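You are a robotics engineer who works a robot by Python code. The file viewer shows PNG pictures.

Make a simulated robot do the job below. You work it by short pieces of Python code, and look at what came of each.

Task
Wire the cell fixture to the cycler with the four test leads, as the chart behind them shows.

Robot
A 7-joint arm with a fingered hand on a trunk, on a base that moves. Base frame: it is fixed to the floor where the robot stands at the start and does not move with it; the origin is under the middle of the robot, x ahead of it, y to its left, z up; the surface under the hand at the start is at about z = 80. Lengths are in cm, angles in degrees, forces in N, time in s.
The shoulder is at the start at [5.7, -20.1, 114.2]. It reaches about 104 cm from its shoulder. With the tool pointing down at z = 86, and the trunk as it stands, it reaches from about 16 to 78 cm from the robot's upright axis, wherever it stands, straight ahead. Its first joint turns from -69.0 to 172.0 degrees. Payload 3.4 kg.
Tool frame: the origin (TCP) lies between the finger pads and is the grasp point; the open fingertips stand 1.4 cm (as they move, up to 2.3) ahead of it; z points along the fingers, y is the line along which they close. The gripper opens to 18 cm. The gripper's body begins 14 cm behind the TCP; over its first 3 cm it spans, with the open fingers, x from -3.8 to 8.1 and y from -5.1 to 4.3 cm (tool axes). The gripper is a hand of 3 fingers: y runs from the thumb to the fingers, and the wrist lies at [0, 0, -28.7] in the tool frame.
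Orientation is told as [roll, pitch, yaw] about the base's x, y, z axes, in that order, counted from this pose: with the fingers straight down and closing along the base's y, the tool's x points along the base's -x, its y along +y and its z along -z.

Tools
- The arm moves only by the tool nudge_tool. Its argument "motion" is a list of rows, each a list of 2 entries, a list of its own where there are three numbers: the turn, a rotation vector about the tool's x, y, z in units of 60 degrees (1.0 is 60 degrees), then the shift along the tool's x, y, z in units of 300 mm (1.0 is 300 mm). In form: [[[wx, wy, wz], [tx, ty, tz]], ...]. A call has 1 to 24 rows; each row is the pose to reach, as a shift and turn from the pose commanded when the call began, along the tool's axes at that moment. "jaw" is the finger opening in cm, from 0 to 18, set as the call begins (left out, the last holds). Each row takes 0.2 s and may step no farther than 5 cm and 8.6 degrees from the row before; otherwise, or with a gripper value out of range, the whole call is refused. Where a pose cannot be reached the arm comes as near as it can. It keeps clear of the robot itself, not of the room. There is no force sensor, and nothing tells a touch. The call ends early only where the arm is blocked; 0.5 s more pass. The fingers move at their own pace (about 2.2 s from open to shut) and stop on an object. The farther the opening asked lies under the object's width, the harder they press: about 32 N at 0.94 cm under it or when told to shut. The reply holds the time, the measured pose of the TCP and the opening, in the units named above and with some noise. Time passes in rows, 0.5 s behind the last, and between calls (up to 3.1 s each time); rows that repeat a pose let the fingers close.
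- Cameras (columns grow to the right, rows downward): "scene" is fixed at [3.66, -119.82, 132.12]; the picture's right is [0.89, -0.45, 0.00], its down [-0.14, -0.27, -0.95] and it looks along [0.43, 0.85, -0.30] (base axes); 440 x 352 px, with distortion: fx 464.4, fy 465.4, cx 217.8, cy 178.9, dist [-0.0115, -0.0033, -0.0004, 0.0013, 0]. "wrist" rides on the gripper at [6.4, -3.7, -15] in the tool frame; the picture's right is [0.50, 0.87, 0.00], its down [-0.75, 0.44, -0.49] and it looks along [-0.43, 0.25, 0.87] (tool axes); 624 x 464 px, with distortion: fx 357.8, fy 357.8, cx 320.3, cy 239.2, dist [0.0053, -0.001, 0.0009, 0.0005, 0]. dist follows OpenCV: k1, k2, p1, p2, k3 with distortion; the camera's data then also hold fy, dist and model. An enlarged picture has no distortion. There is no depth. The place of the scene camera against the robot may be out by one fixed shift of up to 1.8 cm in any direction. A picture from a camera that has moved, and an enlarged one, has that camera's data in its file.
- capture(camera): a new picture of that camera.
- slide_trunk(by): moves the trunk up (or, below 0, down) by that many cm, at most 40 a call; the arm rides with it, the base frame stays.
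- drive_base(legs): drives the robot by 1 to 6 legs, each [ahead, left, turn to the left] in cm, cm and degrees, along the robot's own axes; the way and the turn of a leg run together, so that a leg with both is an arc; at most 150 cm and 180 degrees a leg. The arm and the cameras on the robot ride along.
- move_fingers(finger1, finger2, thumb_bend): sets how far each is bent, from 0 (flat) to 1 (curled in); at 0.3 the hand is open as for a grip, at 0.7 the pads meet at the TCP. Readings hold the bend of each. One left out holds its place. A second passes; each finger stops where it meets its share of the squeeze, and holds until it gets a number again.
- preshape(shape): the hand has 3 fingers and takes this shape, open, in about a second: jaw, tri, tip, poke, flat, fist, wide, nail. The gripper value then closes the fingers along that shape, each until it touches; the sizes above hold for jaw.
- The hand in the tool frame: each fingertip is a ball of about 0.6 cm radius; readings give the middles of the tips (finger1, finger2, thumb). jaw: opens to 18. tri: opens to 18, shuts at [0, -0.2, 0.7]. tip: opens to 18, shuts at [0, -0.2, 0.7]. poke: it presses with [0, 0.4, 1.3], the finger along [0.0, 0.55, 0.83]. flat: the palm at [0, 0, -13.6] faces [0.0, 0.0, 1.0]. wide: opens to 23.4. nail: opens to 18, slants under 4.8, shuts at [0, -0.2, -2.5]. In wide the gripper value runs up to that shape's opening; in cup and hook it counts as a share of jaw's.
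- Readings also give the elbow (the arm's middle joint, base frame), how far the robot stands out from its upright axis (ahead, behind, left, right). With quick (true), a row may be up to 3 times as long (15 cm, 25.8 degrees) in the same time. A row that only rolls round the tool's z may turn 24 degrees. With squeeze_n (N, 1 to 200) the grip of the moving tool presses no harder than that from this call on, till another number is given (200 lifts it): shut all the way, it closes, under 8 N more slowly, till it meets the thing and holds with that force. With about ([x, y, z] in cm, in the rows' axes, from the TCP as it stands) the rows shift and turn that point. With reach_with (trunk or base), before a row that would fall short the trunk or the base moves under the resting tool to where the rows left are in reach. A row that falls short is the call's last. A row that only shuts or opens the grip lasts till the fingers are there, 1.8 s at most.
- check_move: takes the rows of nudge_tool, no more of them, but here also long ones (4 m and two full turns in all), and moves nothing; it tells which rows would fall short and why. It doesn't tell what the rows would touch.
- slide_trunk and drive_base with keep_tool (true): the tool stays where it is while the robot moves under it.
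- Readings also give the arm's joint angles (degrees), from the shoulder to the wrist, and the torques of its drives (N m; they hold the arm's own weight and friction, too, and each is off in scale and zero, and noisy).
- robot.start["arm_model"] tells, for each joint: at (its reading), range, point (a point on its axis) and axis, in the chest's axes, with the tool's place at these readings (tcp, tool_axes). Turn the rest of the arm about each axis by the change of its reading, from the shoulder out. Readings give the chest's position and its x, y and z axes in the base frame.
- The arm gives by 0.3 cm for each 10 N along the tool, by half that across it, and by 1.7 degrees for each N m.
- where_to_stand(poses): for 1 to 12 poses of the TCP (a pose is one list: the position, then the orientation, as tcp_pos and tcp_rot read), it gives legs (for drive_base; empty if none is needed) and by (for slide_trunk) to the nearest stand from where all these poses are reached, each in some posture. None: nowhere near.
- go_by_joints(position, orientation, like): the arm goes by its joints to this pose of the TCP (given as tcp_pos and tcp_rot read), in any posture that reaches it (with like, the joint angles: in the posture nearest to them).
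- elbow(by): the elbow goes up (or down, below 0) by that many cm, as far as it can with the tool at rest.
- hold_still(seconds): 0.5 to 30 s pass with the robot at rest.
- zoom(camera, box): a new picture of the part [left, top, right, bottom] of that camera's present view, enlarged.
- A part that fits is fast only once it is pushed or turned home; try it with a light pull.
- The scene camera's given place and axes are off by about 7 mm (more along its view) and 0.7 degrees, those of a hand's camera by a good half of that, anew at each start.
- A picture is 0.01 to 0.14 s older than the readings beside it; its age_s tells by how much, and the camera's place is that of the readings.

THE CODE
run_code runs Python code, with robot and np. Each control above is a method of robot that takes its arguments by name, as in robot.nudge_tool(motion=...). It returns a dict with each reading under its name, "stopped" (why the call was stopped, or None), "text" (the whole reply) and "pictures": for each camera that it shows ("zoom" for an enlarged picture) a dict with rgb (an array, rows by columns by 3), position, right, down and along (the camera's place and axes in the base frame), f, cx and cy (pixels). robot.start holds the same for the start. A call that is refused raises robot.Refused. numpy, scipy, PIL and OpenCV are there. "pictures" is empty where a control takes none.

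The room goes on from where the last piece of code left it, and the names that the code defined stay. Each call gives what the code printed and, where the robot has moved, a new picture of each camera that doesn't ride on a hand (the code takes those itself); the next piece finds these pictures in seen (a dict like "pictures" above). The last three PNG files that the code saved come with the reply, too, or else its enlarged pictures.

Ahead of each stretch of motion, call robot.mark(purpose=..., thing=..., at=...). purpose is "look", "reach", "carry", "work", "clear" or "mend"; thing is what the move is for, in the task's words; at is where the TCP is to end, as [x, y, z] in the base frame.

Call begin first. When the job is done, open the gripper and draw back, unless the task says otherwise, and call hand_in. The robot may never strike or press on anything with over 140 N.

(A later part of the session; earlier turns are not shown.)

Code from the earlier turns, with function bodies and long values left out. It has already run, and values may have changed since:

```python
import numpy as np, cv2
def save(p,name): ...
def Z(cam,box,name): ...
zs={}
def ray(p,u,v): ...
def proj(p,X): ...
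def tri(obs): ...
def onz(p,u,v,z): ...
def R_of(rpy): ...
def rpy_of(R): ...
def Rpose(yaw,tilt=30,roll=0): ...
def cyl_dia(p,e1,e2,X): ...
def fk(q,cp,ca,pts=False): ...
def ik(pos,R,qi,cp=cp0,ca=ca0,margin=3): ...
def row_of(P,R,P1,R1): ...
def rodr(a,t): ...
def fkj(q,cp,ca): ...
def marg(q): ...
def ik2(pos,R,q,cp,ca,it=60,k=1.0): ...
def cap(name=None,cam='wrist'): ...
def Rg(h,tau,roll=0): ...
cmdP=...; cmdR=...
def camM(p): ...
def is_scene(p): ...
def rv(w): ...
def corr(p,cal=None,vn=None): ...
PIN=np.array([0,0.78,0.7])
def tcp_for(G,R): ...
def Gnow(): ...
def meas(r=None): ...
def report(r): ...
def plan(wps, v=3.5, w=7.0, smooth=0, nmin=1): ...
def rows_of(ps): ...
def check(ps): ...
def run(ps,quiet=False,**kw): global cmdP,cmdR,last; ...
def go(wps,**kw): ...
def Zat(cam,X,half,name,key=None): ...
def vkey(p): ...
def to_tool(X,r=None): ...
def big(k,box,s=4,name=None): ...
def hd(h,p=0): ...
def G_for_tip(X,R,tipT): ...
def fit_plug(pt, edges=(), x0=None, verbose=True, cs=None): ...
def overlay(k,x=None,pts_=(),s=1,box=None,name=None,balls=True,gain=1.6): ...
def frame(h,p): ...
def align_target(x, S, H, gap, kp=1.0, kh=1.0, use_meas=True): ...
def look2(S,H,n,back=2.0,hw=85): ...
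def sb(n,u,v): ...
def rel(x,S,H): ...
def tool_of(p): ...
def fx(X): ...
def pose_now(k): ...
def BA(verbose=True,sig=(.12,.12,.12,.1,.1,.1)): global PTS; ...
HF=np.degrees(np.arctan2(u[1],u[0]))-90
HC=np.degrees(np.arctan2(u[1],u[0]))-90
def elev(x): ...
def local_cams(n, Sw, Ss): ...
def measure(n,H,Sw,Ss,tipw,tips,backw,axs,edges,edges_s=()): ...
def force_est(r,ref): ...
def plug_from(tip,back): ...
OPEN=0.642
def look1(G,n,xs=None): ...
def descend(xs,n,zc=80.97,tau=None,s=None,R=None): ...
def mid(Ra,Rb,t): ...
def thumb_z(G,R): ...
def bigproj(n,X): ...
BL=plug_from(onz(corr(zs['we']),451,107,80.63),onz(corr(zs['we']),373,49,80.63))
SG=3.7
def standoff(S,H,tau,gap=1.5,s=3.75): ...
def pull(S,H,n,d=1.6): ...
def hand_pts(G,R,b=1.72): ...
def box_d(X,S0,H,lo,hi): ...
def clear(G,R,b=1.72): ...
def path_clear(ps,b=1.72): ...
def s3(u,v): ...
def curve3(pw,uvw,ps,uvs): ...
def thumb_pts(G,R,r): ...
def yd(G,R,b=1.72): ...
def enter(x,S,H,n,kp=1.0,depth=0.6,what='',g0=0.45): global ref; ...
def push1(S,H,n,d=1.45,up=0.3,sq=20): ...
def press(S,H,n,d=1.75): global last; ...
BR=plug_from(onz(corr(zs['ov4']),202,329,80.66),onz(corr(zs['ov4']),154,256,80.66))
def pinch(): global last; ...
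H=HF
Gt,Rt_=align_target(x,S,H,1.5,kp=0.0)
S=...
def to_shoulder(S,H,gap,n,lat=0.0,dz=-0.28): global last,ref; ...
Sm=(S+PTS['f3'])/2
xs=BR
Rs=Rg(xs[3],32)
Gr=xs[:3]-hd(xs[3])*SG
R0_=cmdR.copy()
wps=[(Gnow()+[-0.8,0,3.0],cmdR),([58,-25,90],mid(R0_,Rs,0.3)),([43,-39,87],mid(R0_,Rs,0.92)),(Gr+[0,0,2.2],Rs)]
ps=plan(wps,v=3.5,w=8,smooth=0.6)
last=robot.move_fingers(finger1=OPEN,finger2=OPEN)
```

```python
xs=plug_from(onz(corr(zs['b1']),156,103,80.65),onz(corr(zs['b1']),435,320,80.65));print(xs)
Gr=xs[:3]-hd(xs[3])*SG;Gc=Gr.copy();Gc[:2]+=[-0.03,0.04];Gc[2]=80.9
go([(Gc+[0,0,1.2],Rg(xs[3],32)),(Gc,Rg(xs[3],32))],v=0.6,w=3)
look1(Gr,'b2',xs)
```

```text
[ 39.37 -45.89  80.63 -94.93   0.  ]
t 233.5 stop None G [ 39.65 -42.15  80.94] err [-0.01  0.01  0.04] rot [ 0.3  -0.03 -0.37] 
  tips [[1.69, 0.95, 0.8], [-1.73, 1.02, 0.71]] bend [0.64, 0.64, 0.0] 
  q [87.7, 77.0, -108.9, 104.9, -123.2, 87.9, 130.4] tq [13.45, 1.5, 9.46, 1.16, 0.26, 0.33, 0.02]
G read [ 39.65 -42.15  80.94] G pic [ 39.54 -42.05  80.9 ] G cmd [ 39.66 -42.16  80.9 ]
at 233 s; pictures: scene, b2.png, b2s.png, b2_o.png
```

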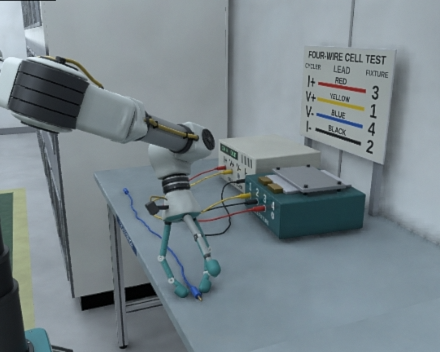

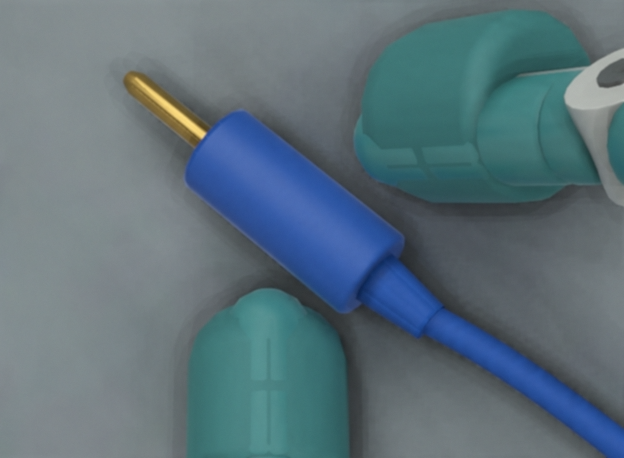

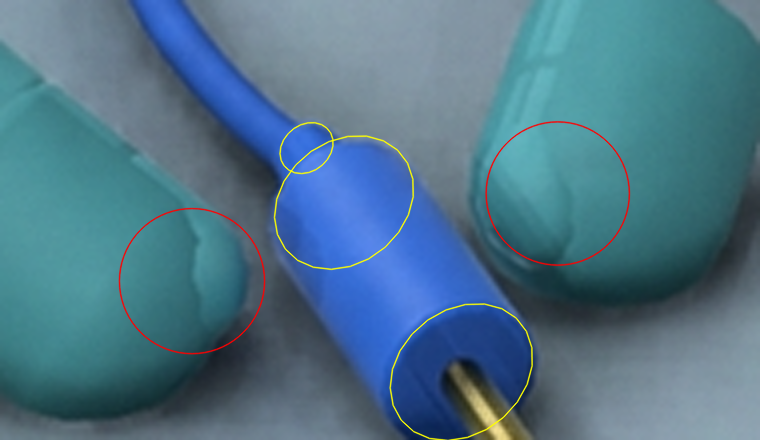

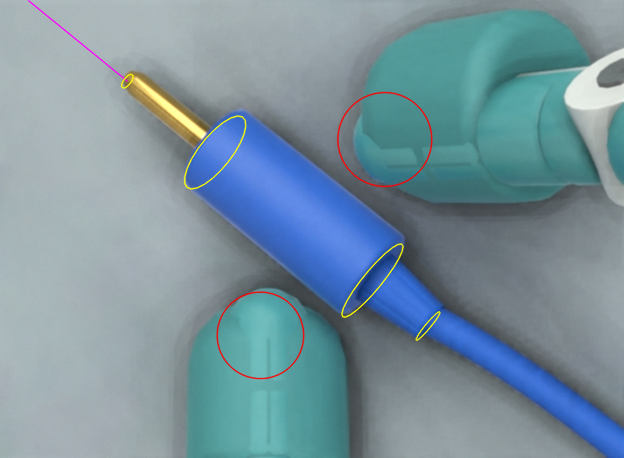

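```python
def pinch():
    global last
    last=robot.move_fingers(finger1=0.70,finger2=0.70);report(last)
    t=np.array(last['fingertips'][:2]);hw=(t[0,0]-t[1,0])/2
    assert 0.97<hw<1.2 and t[:,2].max()<1.08 and t[:,2].min()>0.78 and np.abs(t[:,0]).min()>0.72,('odd grip',t)
    return t
t0=pinch()
S=PTS['f4'];H=HF
dy=np.degrees(np.arctan2(t0[0,1]-t0[1,1],t0[0,0]-t0[1,0]))*0.8
Gt,Rt_=standoff(S,H,31.5,gap=1.5,s=3.8);Rt_=Rg(H+dy,31.5);Gt=Gt+np.cross([0,0,1],hd(H))*(t0[0,0]+t0[1,0])/2;R0_=cmdR.copy();print(dy)
robot.mark(purpose='carry',thing='blue lead, right plug, to fixture socket 4',at=tcp_for(Gt,Rt_).tolist())
go([(Gnow()+[0.3,0.1,2.5],cmdR)],v=1.0)
t1=np.array(last['fingertips'][:2]);hw=(t1[0,0]-t1[1,0])/2
look1(Gnow(),'b3')
```

```text
t 234.7 stop None G [ 39.65 -42.16  80.96] err [-0.01  0.    0.06] rot [ 0.3  -0.03 -0.37] 
  tips [[0.89, 0.46, 0.88], [-1.02, 0.52, 0.84]] bend [0.68, 0.67, 0.0] 
  q [87.7, 77.0, -108.9, 105.0, -123.2, 87.9, 130.4] tq [13.52, 2.55, 9.71, 1.29, 0.38, 0.35, 0.03]
Traceback (most recent call last):
  File "code150", line 8, in <module>
    t0=pinch()
  File "code150", line 6, in pinch
    assert 0.97<hw<1.2 and t[:,2].max()<1.08 and t[:,2].min()>0.78 and np.abs(t[:,0]).min()>0.72,('odd grip',t)
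           ^^^^^^^^^^^^^^^^^^^^^^^^^^^^^^^^^^^^^^^^^^^^^^^^^^^^^^^^^^^^^^^^^^^^^^^^^^^^^^^^^^^^^
AssertionError: ('odd grip', array([[ 0.89,  0.46,  0.88],
       [-1.02,  0.52,  0.84]]))
at 235 s; pictures: scene
```

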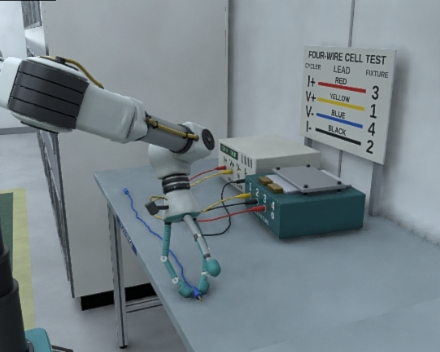

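```python
look1(Gr,'b3')
```

```text
G read [ 39.65 -42.16  80.96] G pic [ 39.56 -42.05  80.92] G cmd [ 39.66 -42.16  80.9 ]
at 235 s; pictures: b3.png, b3s.png, b3_o.png
```

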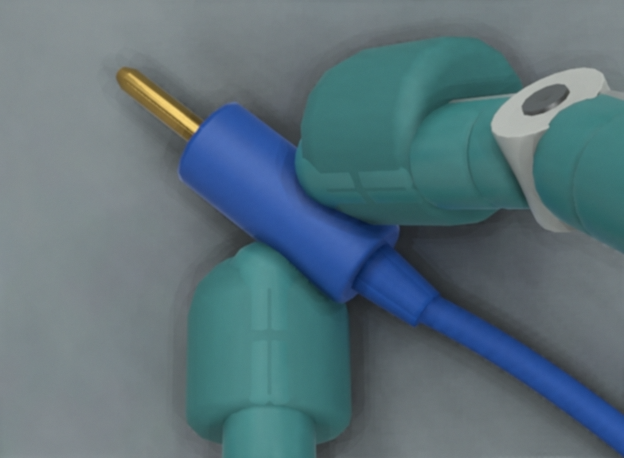

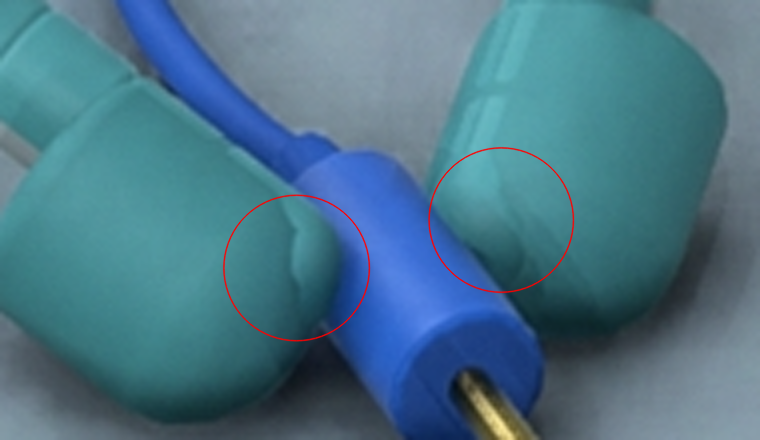

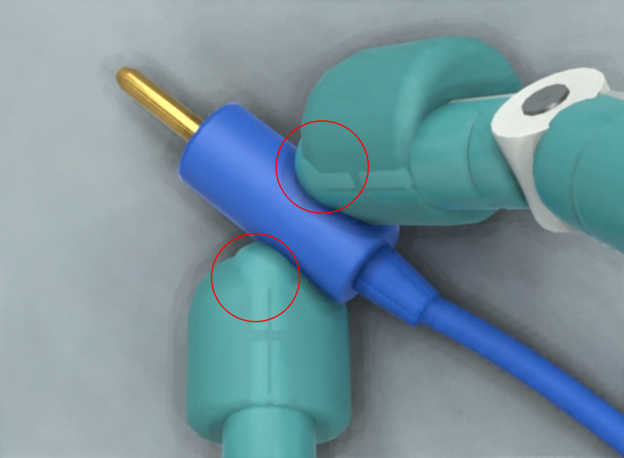

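```python
import inspect
print(Gnow(), last['tcp_pos'], last['tcp_rot'])
```

```text
[ 39.66 -42.16  80.9 ] [39.62, -42.45, 81.97] [-31.7, 0.0, -5.3]
at 235 s; pictures: none, as the robot has not moved
```

```python
S=np.array(PTS['f4']);H=HF
Gt,Rt_=standoff(S,H,31.5,gap=1.5,s=3.8)
print(Gt)
robot.mark(purpose='carry',thing='blue lead right plug to fixture socket 4',at=tcp_for(Gt,Rt_).tolist())
go([(Gnow()+[0.15,0.1,2.5],cmdR)],v=0.9,squeeze_n=12)
look1(Gnow(),'b4')
print(last['fingertips'])
```

```text
[ 65.08 -23.85  85.82]
t 235.9 stop None G [ 39.55 -42.05  83.43] err [-0.26  0.01  0.03] rot [ 0.29 -0.13 -0.27] 
  tips [[0.95, 0.55, 0.89], [-1.12, 0.77, 0.86]] bend [0.68, 0.67, 0.0] 
  q [89.5, 78.4, -107.2, 106.8, -122.3, 90.9, 128.8] tq [13.59, 1.71, 10.36, 0.84, 0.44, 0.47, 0.02]
G read [ 39.55 -42.05  83.43] G pic [ 39.61 -41.97  83.41] G cmd [ 39.81 -42.06  83.4 ]
[[0.95, 0.55, 0.89], [-1.12, 0.77, 0.86], [0.02, -13.85, -1.45]]
at 236 s; pictures: scene, b4.png, b4s.png, b4_o.png
```

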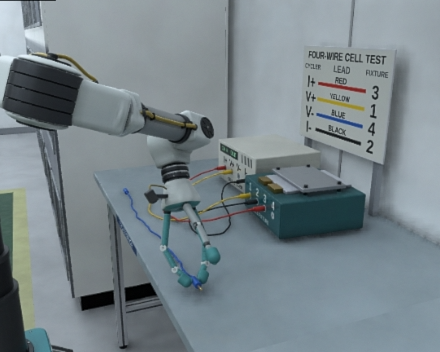

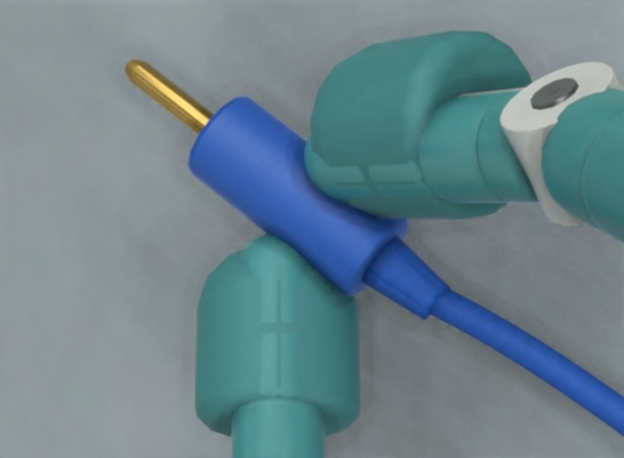

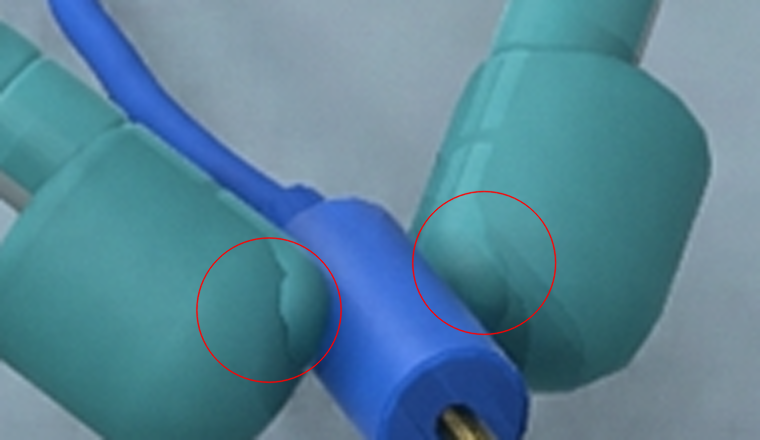

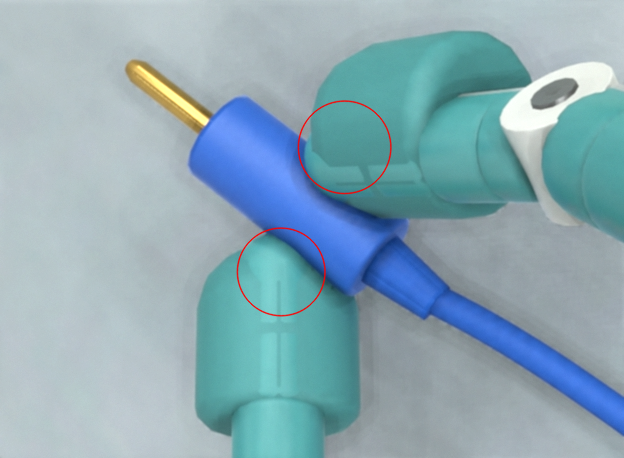

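```python
R0=cmdR.copy()
wps=[(np.array([44,-39.5,85.2]),mid(R0,Rt_,0.25)),(np.array([53,-31,86.6]),mid(R0,Rt_,0.68)),(np.array([60,-24.3,86.5]),mid(R0,Rt_,0.97)),(Gt,Rt_)]
ps=plan(wps,v=2.0,w=6,smooth=0.8)
print(len(ps),check(ps))
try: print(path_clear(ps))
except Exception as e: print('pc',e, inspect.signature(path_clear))
```

```text
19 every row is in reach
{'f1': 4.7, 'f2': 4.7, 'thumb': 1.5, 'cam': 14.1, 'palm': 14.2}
at 236 s; pictures: scene
```

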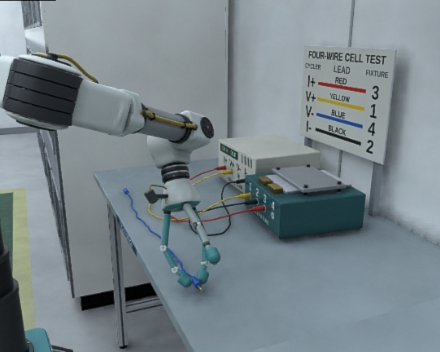

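```python
print(PTS, clear(S-hd(H)*3.3+[0,0,-0.2],Rt_))
run(ps,squeeze_n=12)
look2(S,H,'b5')
```

```text
{'f1': array([73.21, -8.5 , 85.63]), 'f2': array([ 72.24, -13.93,  85.63]), 'f3': array([ 71.26, -19.36,  85.62]), 'f4': array([ 70.29, -24.79,  85.62]), 'I+': array([80.67, 20.8 , 85.78]), 'V+': array([80.2 , 15.32, 85.77]), 'V-': array([79.73,  9.84, 85.77]), 'blueRtip': array([ 39.32, -45.98,  80.62]), 'redRtip': array([ 43.58, -48.9 ,  80.63]), 'blackRtip': array([ 57.16, -54.93,  80.66]), 'yelRtip': array([ 66.11, -36.64,  80.73]), 'blueRback': array([ 39.78, -40.18,  80.69]), 'redRback': array([ 44.26, -43.16,  80.63]), 'blackRback': array([ 58.18, -49.22,  80.56]), 'yelRback': array([ 66.39, -30.86,  80.72]), 'blueLback': array([45.32, 23.79, 80.62]), 'redLback': array([52.53, 23.65, 80.6 ]), 'yelLback': array([61.09, 36.06, 80.66]), 'blackLback': array([69.59, 13.78, 80.59]), 'fixBR': array([ 69.73, -29.26,  80.72]), 'fixTR': array([ 69.63, -29.26,  90.41]), 'blackLtip': array([70.27, 18.95, 81.08]), 'bolt': array([ 79.  , -26.84,  93.28]), 'goldFR': array([ 72.19, -22.38,  91.77]), 'I-': array([79.27,  4.36, 85.77])} {'f1': np.float64(2.7), 'f2': np.float64(2.7), 'thumb': np.float64(0.8), 'cam': np.float64(12.7), 'palm': np.float64(12.7)}
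t 240.2 stop None G [ 65.69 -23.98  85.56] err [ 0.04 -0.05 -0.25] rot [ -4.28 -31.72  -4.67] 
  tips [[0.95, 0.55, 0.89], [-1.12, 0.77, 0.86]] bend [0.68, 0.67, 0.0] 
  q [93.4, 62.3, -107.6, 94.4, -117.2, 52.4, 54.5] tq [19.37, -0.43, 11.34, -0.13, 0.32, -0.2, -0.05]
box (128, 124, 318, 234) S wrist [212.61 146.72] S scene big [549.36 203.75]
at 240 s; pictures: scene, b5s.png, b5.png
```

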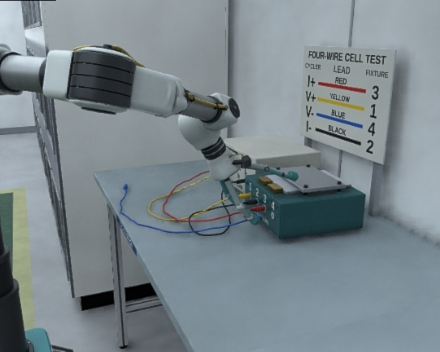

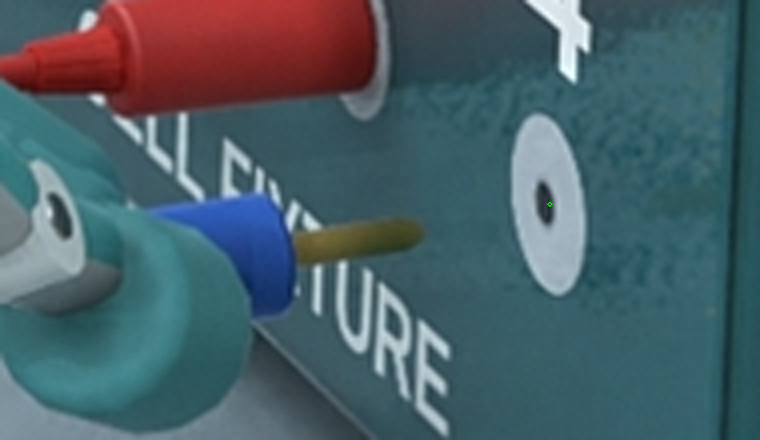

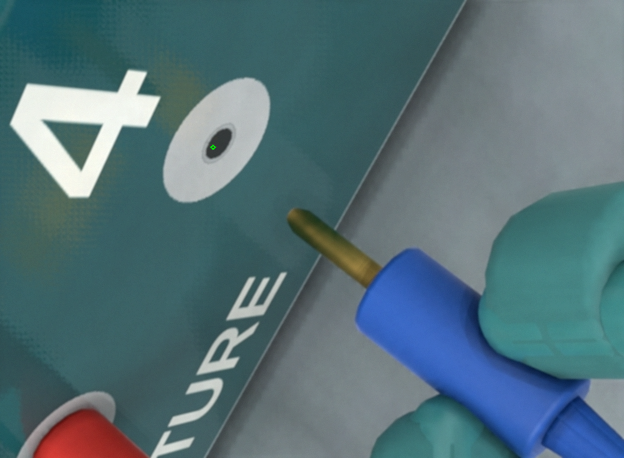

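```python
S,x=measure('b5',H,(219,143),(545,203),(290,212),(424,231),None,[(298,249)],[(418,250),(474,293),(358,327),(410,381),(510,450)],[(262,195),(170,204),(275,315)])
```

```text
tip [ 68.89 -24.44  85.42] heading -9.7 pitch 0.4 rms 0.034
gap 1.34 left 0.22 up -0.27  dyaw 0.5 pitch 0.4
  ball along 3.03 left -1.06 up 0.24
  ball along 2.99 left 1.02 up 0.15
at 240 s; pictures: none, as the robot has not moved
```

```python
print(Gnow(),Gt,PIN,cmdP,last['tcp_pos'],last['tcp_rot'])
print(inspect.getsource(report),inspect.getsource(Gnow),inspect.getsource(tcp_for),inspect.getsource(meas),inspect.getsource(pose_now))
pose_now('b5')
overlay('b5',x,[S],1,None,'b5_o.png',gain=1.3)
```

```text
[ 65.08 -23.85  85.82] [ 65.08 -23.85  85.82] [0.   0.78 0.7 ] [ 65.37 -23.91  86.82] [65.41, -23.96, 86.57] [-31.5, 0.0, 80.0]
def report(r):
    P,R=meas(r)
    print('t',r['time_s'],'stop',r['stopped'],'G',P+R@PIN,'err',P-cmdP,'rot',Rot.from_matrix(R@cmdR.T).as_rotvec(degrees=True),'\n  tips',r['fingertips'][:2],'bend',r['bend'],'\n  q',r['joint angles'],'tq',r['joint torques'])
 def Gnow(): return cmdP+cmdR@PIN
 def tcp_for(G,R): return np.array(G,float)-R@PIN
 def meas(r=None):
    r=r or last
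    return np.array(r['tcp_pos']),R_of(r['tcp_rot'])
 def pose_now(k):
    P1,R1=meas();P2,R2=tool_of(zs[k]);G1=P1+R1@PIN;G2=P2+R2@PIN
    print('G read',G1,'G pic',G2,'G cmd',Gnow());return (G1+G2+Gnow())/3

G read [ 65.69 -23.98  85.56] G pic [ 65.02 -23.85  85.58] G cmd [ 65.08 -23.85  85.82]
at 240 s; pictures: b5_o.png
```

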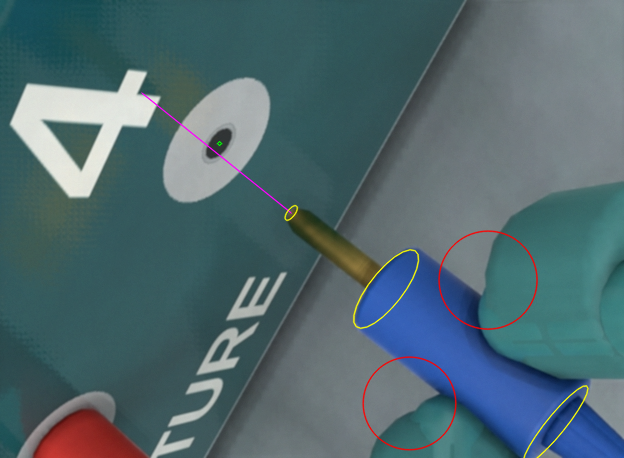

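```python
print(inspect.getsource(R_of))
import types
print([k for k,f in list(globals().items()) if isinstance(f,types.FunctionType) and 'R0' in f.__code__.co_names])
R0=np.diag([-1.,1,-1])
report(last);pose_now('b5');elev(x)
```

```text
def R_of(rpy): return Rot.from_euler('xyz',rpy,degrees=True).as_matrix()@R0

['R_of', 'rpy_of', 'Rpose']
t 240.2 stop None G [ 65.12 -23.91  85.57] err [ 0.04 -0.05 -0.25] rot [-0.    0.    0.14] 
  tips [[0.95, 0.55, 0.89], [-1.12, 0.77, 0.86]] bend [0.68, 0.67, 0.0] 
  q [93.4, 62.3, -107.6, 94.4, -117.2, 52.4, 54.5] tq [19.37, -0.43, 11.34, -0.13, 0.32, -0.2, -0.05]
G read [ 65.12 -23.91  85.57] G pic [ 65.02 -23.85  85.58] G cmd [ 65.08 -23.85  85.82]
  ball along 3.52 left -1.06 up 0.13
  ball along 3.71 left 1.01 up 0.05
at 240 s; pictures: none, as the robot has not moved
```

```python
g,R=align_target(x,S,H,0.5,0.0,1.0,False)
print(g-Gnow())
go([(g,R)],v=0.5,w=3)
look2(S,H,'b6')
```

```text
[ 0.79 -0.34  0.27]
t 241.4 stop None G [ 65.91 -24.09  86.11] err [0.05 0.11 0.01] rot [0.02 0.1  0.12] 
  tips [[0.95, 0.55, 0.89], [-1.12, 0.77, 0.86]] bend [0.68, 0.67, 0.0] 
  q [93.4, 61.6, -107.2, 92.6, -116.1, 52.5, 53.5] tq [20.35, -0.13, 11.12, -0.42, 0.5, -0.07, -0.02]
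box (127, 124, 317, 234) S wrist [211.38 146.67] S scene big [549.26 203.09]
at 242 s; pictures: scene, b6s.png, b6.png
```

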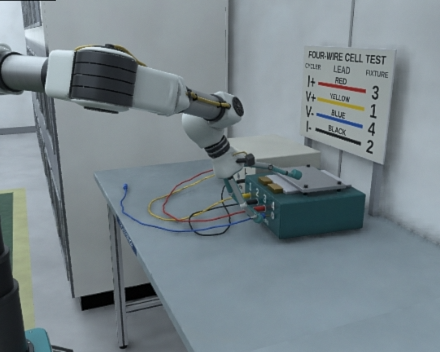

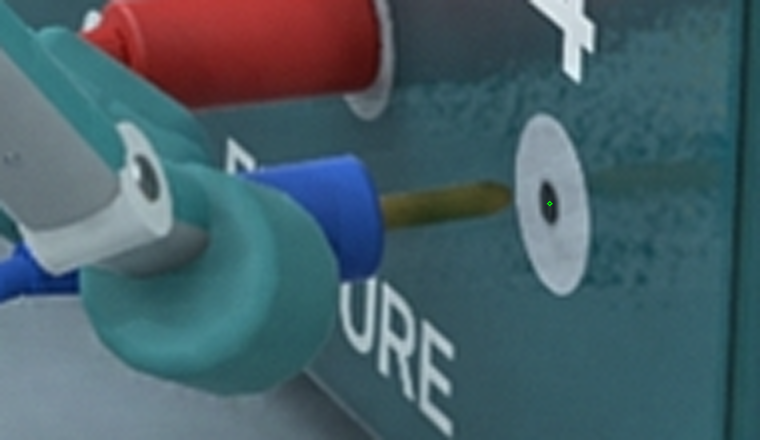

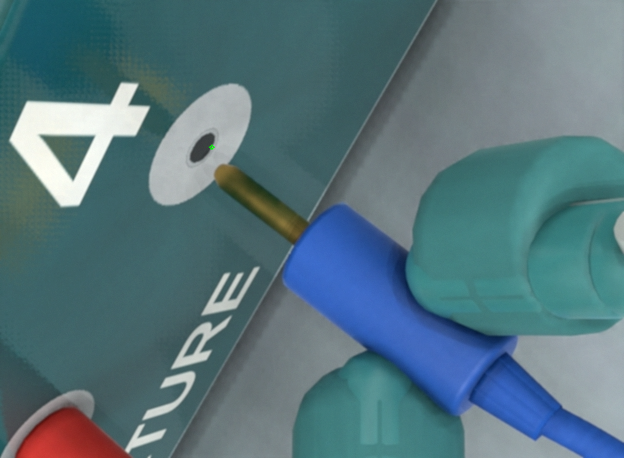

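```python
S,x=measure('b6',H,(202,147),(549,204),(217,168),(512,196),(549,423),[(385,213)],[(347,207),(406,253),(285,283),(350,338),(445,408)],[(355,156),(270,169),(365,279)])
```

```text
tip [ 69.82 -24.65  85.76] heading -9.7 pitch 1.1 rms 0.020
gap 0.44 left 0.06 up 0.14  dyaw 0.5 pitch 1.1
  ball along 3.65 left -1.05 up 0.37
  ball along 3.83 left 1.02 up 0.29
at 242 s; pictures: none, as the robot has not moved
```

```python
enter(x,S,H,'b7',0.0,what='blue lead right plug into fixture socket 4',g0=0.3)
```

```text
t 242.9 stop None G [ 66.88 -24.49  85.94] err [-0.   -0.1  -0.02] rot [0.14 0.18 0.11] 
  tips [[0.95, 0.55, 0.89], [-1.12, 0.77, 0.86]] bend [0.68, 0.67, 0.0] 
  q [92.9, 60.6, -106.8, 90.4, -115.3, 52.2, 52.6] tq [20.88, 1.01, 11.58, -0.44, 0.38, -0.22, -0.02]
F [ 0.26 -0.23  1.  ]
box (128, 125, 318, 235) S wrist [198.88 140.45] S scene big [593.07 200.24]
at 243 s; pictures: scene, b7s.png, b7.png
```

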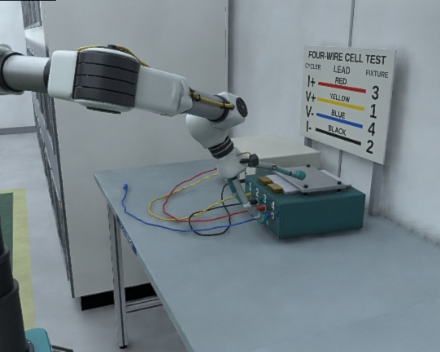

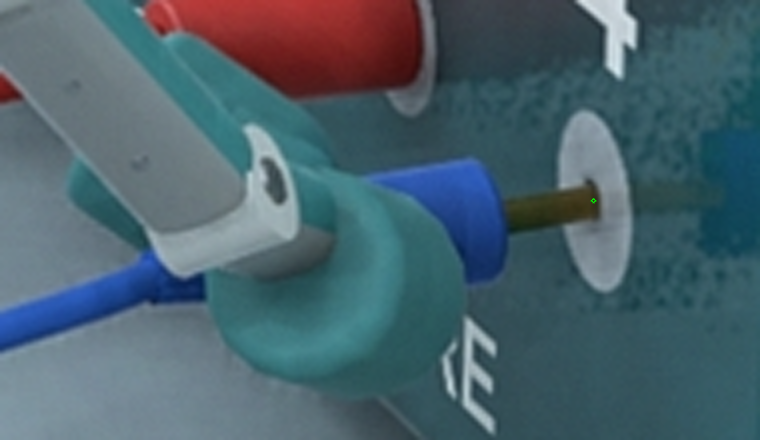

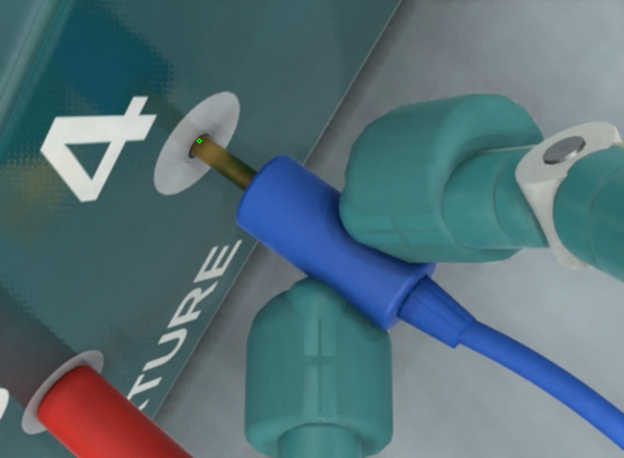

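```python
push1(S,H,'b8',1.45,0.15,16)
```

```text
t 244.7 stop None G [ 67.89 -24.56  86.09] err [-0.42  0.09 -0.02] rot [0.08 0.39 0.01] 
  tips [[0.94, 0.87, 0.88], [-1.17, 0.99, 0.91]] bend [0.67, 0.66, 0.0] 
  q [92.6, 59.3, -106.3, 87.6, -113.7, 51.9, 50.6] tq [22.3, -0.18, 12.36, -1.61, -0.51, -1.06, -0.03]
F [ 6.25 -0.94 -0.72]
box (128, 125, 318, 235) S wrist [197.03 137.64] S scene big [593.07 200.24]
at 245 s; pictures: scene, b8s.png, b8.png
```

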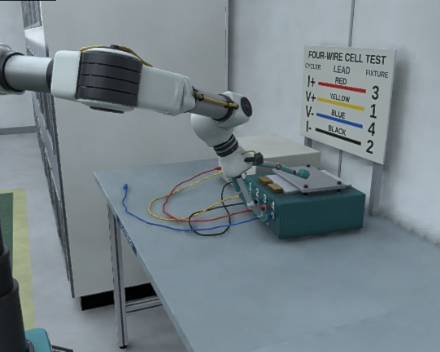

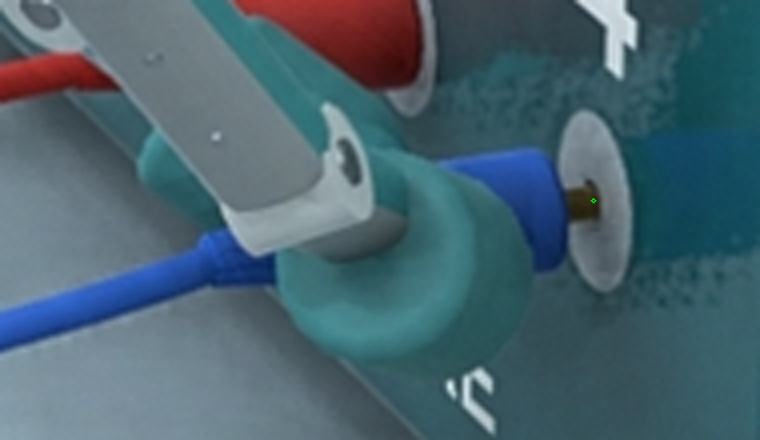

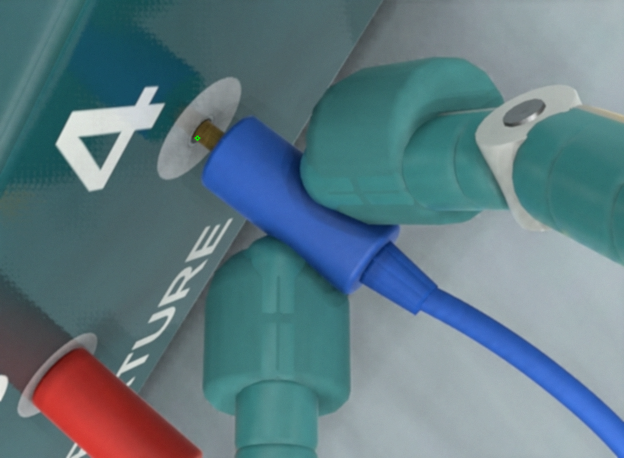

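```python
Sm=(S+np.array(PTS['f4']))/2;print(Sm)
to_shoulder(Sm,H,0.45,'b9')
```

```text
[ 70.27 -24.79  85.62]
t 247.1 stop None G [ 65.91 -23.96  85.34] err [ 0.05  0.04 -0.01] rot [0.13 0.18 0.04] 
  tips [[1.69, 0.93, 0.9], [-1.72, 1.02, 0.8]] bend [0.64, 0.64, 0.0] 
  q [92.0, 61.4, -106.4, 92.4, -116.7, 52.0, 53.4] tq [19.93, 0.92, 10.48, -0.08, 0.47, -0.18, 0.01]
box (130, 124, 320, 234) S wrist [176.44 118.95] S scene big [630.05 192.82]
G read [ 65.91 -23.96  85.34] G pic [ 66.02 -23.83  85.28] G cmd [ 65.87 -24.    85.34]
at 247 s; pictures: scene, b9s.png, b9.png
```

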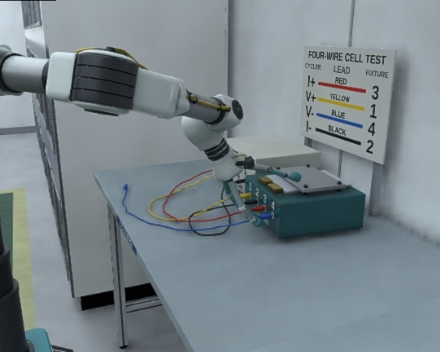

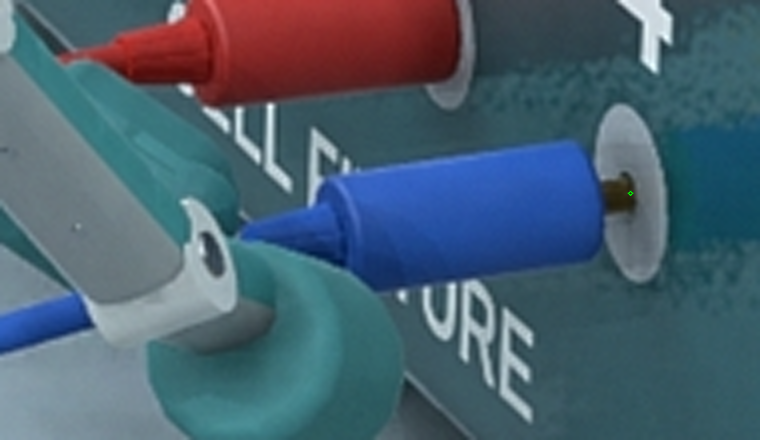

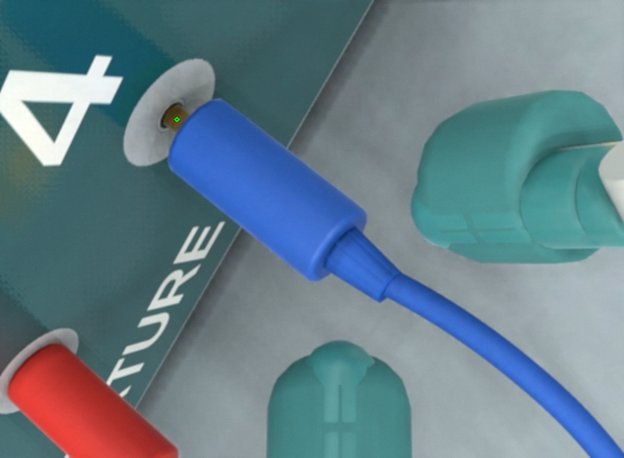

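```python
press(Sm,H,'b10',1.75)
```

```text
t 248.4 stop None G [ 65.79 -23.93  85.35] err [-0.07  0.06  0.  ] rot [0.25 0.26 0.14] 
  tips [[0.73, 0.36, 0.78], [-0.67, 0.24, 0.81]] bend [0.69, 0.69, 0.0] 
  q [92.0, 61.4, -106.4, 92.4, -116.6, 52.0, 53.2] tq [21.3, -0.13, 12.34, -0.11, 0.04, -0.73, 0.02]
t 250.3 stop None G [ 66.74 -24.11  85.01] err [-0.84  0.19 -0.39] rot [0.18 0.98 0.04] 
  tips [[0.74, 0.17, 0.8], [-0.66, 0.22, 0.69]] bend [0.7, 0.7, 0.0] 
  q [92.0, 59.7, -107.3, 89.0, -114.3, 51.0, 51.1] tq [29.98, -0.21, 18.19, -4.33, -2.31, -3.13, 0.01]
F [15.44 -2.83  6.42]
box (130, 124, 320, 234) S wrist [170.15 113.61] S scene big [630.05 192.82]
at 250 s; pictures: scene, b10s.png, b10.png
```

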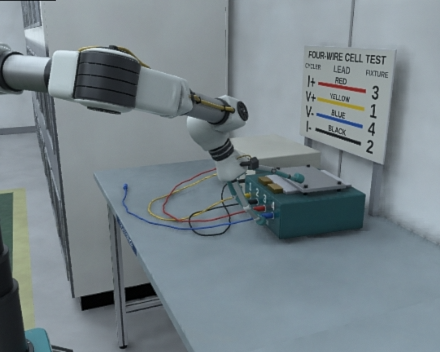

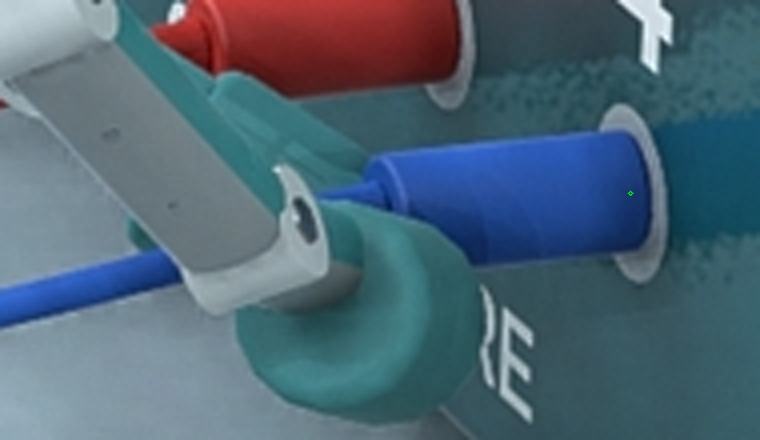

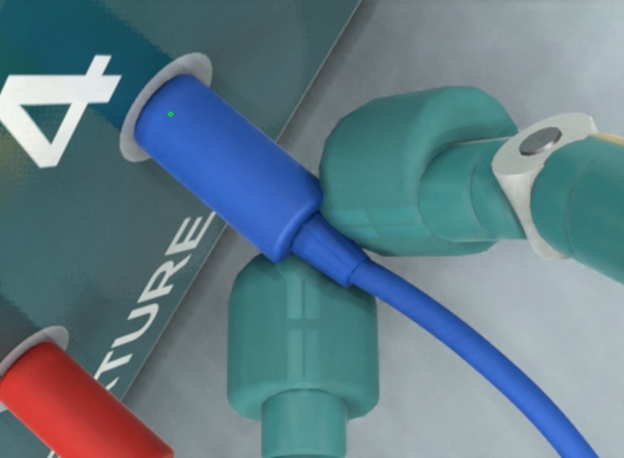

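```python
pull(Sm,H,'b11',1.6)
zs['bl']=Z('scene',[105,172,155,212],'bl.png')
```

```text
t 252.0 stop None G [ 66.26 -24.01  85.54] err [0.25 0.01 0.14] rot [0.21 0.06 0.14] 
  tips [[0.7, 1.15, 0.72], [-0.68, 1.35, 0.79]] bend [0.68, 0.67, 0.0] 
  q [92.3, 61.3, -106.9, 92.1, -116.5, 51.6, 53.3] tq [18.97, -0.03, 10.04, 1.15, 0.94, -0.05, -0.05]
F [-1.89  1.37 -0.31]
box (130, 124, 320, 234) S wrist [172.27 108.35] S scene big [630.05 192.82]
at 252 s; pictures: scene, b11s.png, b11.png, bl.png
```

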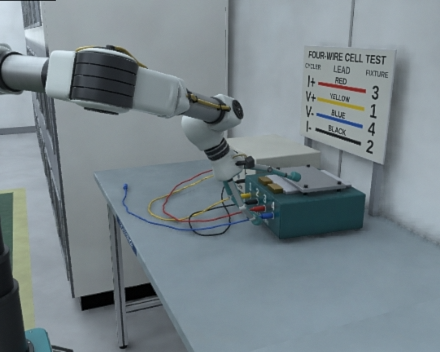

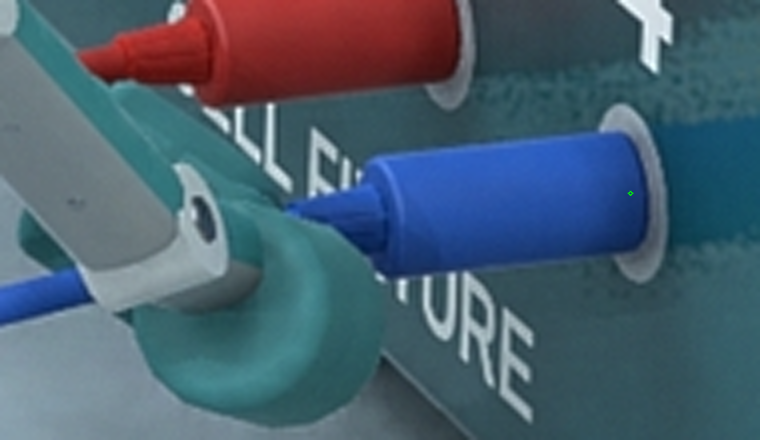

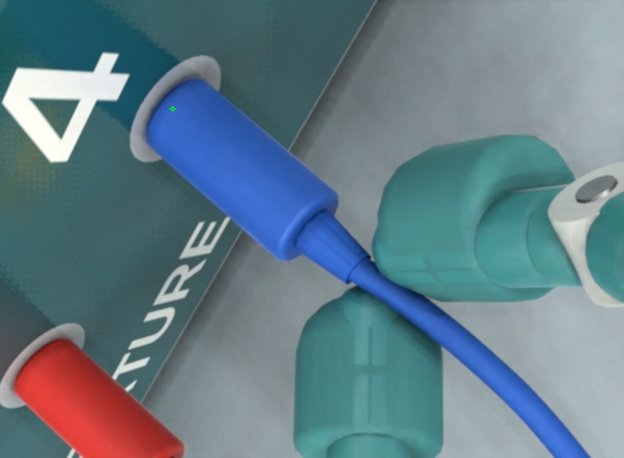

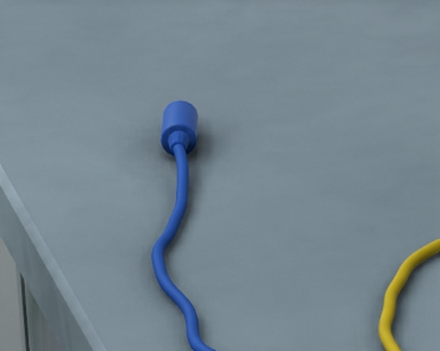

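```python
zs['bl2']=Z('scene',[110,176,142,202],'bl2.png')
c=corr(zs['bl'])
a=onz(c,179,139,80.65);b=onz(c,181,114,80.65);print(a,b,np.linalg.norm(a-b),np.degrees(np.arctan2(*(b-a)[1::-1])))
print(BL)
zs['all']=Z('scene',[100,150,300,260],'all.png')
```

```text
[46.41 30.12 80.65] [47.4  33.16 80.65] 3.201672372289629 71.99586457976261
[45.77 29.54 80.63 85.3   0.  ]
at 252 s; pictures: bl2.png, all.png
```

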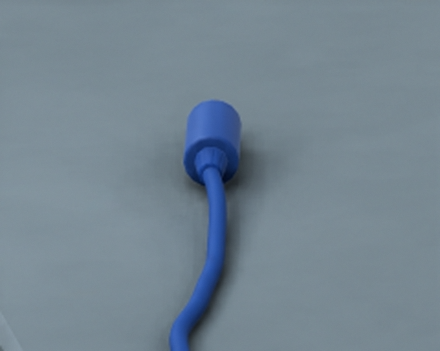

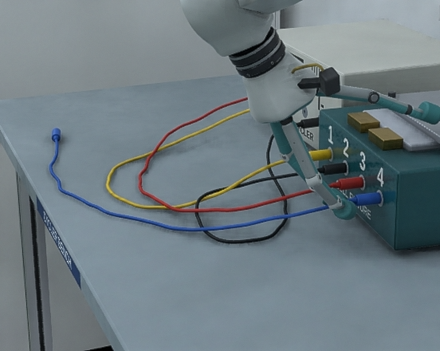

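```python
c=corr(zs['bl2'])
a=onz(c,211,162,80.65);b=onz(c,214,126,80.65);print(a,b,np.linalg.norm(a-b),np.degrees(np.arctan2(*(b-a)[1::-1])))
hB=np.degrees(np.arctan2(*(b-a)[1::-1]));BL=np.r_[a+hd(hB)*4.8,hB,0]
Gh=BL[:3]-hd(hB)*SG;Gh[2]=83.1;Rb=Rg(hB,38);Ra=cmdR.copy()
wps=[(Gnow()+[-1.2,0.2,3.5],Ra),(np.array([59,-18,92.5]),mid(Ra,Rb,0.1)),(np.array([48,10,92]),mid(Ra,Rb,0.7)),(Gh+[-0.6,-2.5,3],Rb),(Gh,Rb)]
ps=plan(wps,v=4.2,w=7.5,smooth=0.7)
print(len(ps),check(ps),path_clear(ps),Gh)
# afterwards: insertion pose
print(clear(np.array(PTS['V-'])-hd(HC)*3.3+[0,0,-0.5],Rg(HC,37)))
```

```text
[46.33 29.89 80.65] [47.26 32.73 80.65] 2.982774426074791 71.93716948779169
17 every row is in reach {'f1': 4.6, 'f2': 4.6, 'thumb': 2.6, 'cam': 15.1, 'palm': 15.1} [46.68 30.94 83.1 ]
{'f1': np.float64(2.7), 'f2': np.float64(2.7), 'thumb': np.float64(0.4), 'cam': np.float64(10.0), 'palm': np.float64(10.2)}
at 252 s; pictures: scene
```

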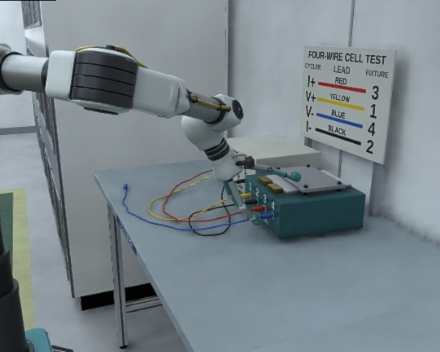

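```python
robot.mark(purpose='clear',thing='blue lead right plug',at=(cmdP+[-1.2,0.2,3.5]).tolist())
last=robot.move_fingers(finger1=OPEN,finger2=OPEN)
robot.mark(purpose='reach',thing='blue lead left plug',at=tcp_for(Gh-[0,0,2.2],Rb).tolist())
run(ps,squeeze_n=12)
look1(Gh-[0,0,2.3],'c1',BL)
```

```text
t 257.3 stop None G [46.82 30.74 83.37] err [ 0.15 -0.2   0.27] rot [0.16 0.16 0.16] 
  tips [[1.68, 1.01, 0.64], [-1.7, 0.99, 0.7]] bend [0.64, 0.64, 0.0] 
  q [85.6, 20.9, -108.0, 99.8, -109.8, 34.1, 15.9] tq [22.61, 0.95, 11.25, 1.84, 0.64, -0.44, -0.01]
G read [46.82 30.74 83.37] G pic [46.91 30.73 83.27] G cmd [46.68 30.94 83.1 ]
at 257 s; pictures: scene, c1.png, c1s.png, c1_o.png
```

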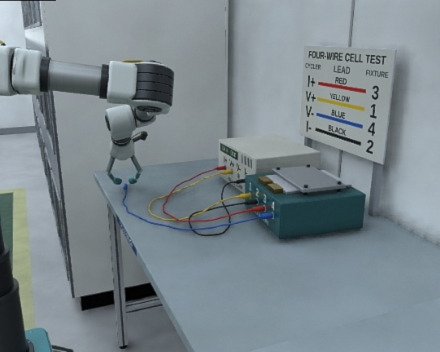

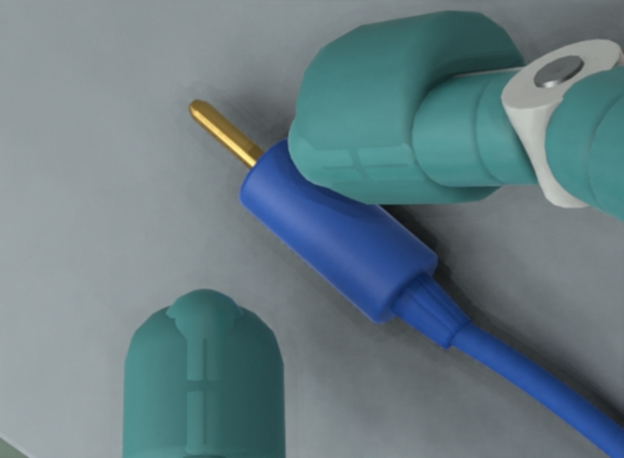

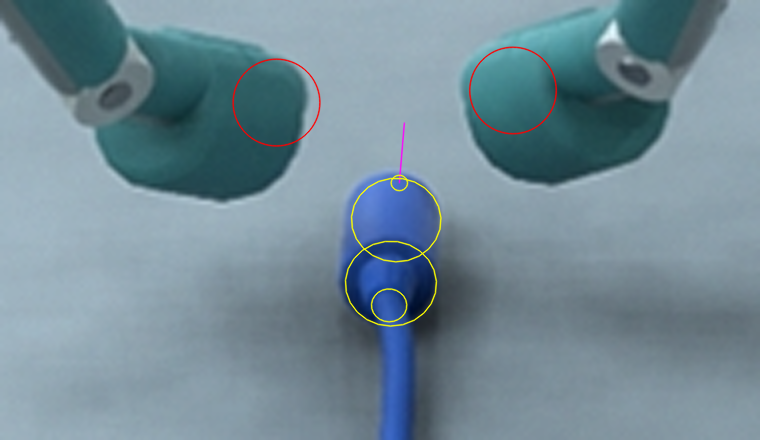

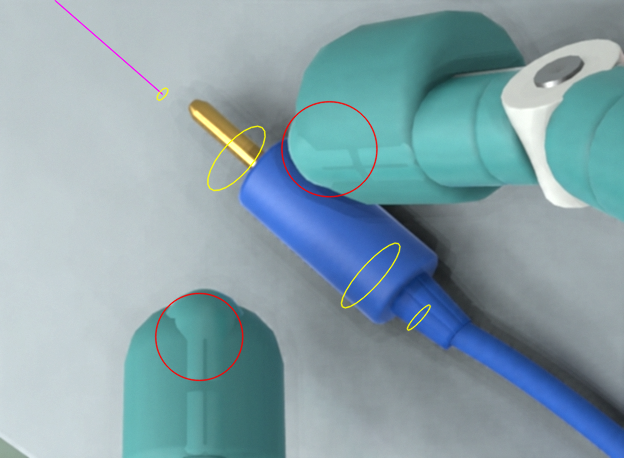

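```python
c=corr(zs['c1'])
t=onz(c,192,103,80.65);b=onz(c,459,335,80.65);print(t,b,np.linalg.norm(t-b))
xs=plug_from(t,b);print(xs)
overlay('c1',xs,name='c1_o.png',gain=1.3);overlay('c1s',xs,[],4,(125,120,315,230),'c1s.png',gain=1.3)
P,R_=tool_of(zs['c1']);print('Gp',P+R_@PIN,'Gr',xs[:3]-hd(*xs[3:])*SG)
```

```text
[47.85 33.84 80.65] [46.02 28.25 80.65] 5.878562265833956
[47.85 33.84 80.63 71.81  0.  ]
Gp [46.91 30.73 83.27] Gr [46.7  30.32 80.63]
at 257 s; pictures: c1_o.png, c1s.png
```

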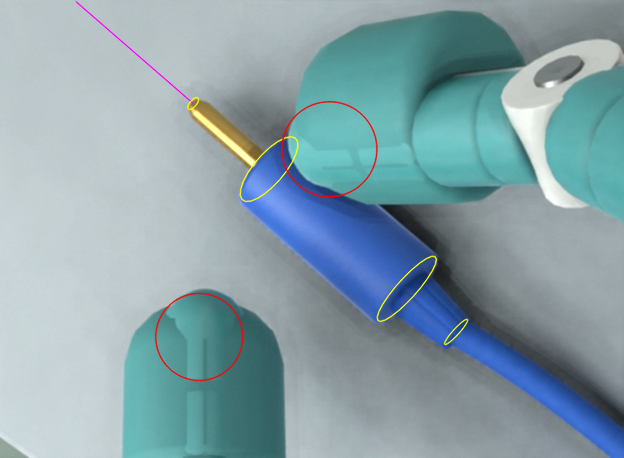

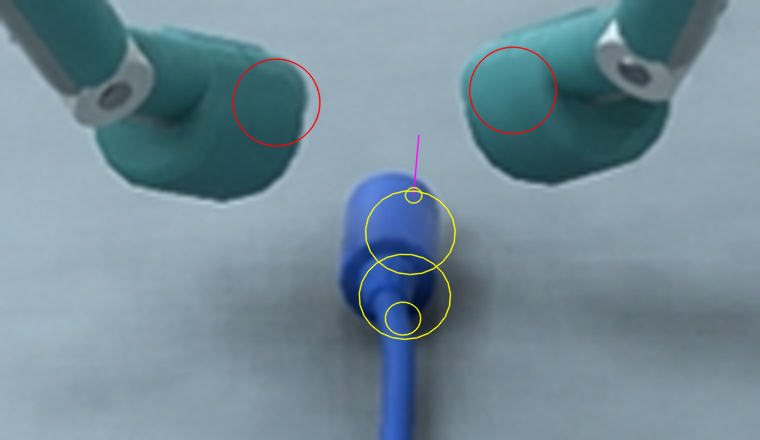

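```python
Gc=np.array([46.56,30.42,80.88]);Rn=Rg(xs[3],38)
go([(Gc+[0,0,1.2],Rn),(Gc,Rn)],v=0.6,w=3)
look1(Gc,'c2',xs)
```

```text
t 258.9 stop None G [46.61 30.35 80.91] err [ 0.05 -0.07  0.03] rot [0.16 0.16 0.19] 
  tips [[1.68, 1.01, 0.64], [-1.7, 0.99, 0.7]] bend [0.64, 0.64, 0.0] 
  q [83.1, 20.9, -108.5, 98.9, -112.7, 33.1, 16.5] tq [23.92, 0.81, 10.2, 1.54, 0.71, -0.37, -0.05]
G read [46.61 30.35 80.91] G pic [46.57 30.38 80.84] G cmd [46.56 30.42 80.88]
at 259 s; pictures: scene, c2.png, c2s.png, c2_o.png
```

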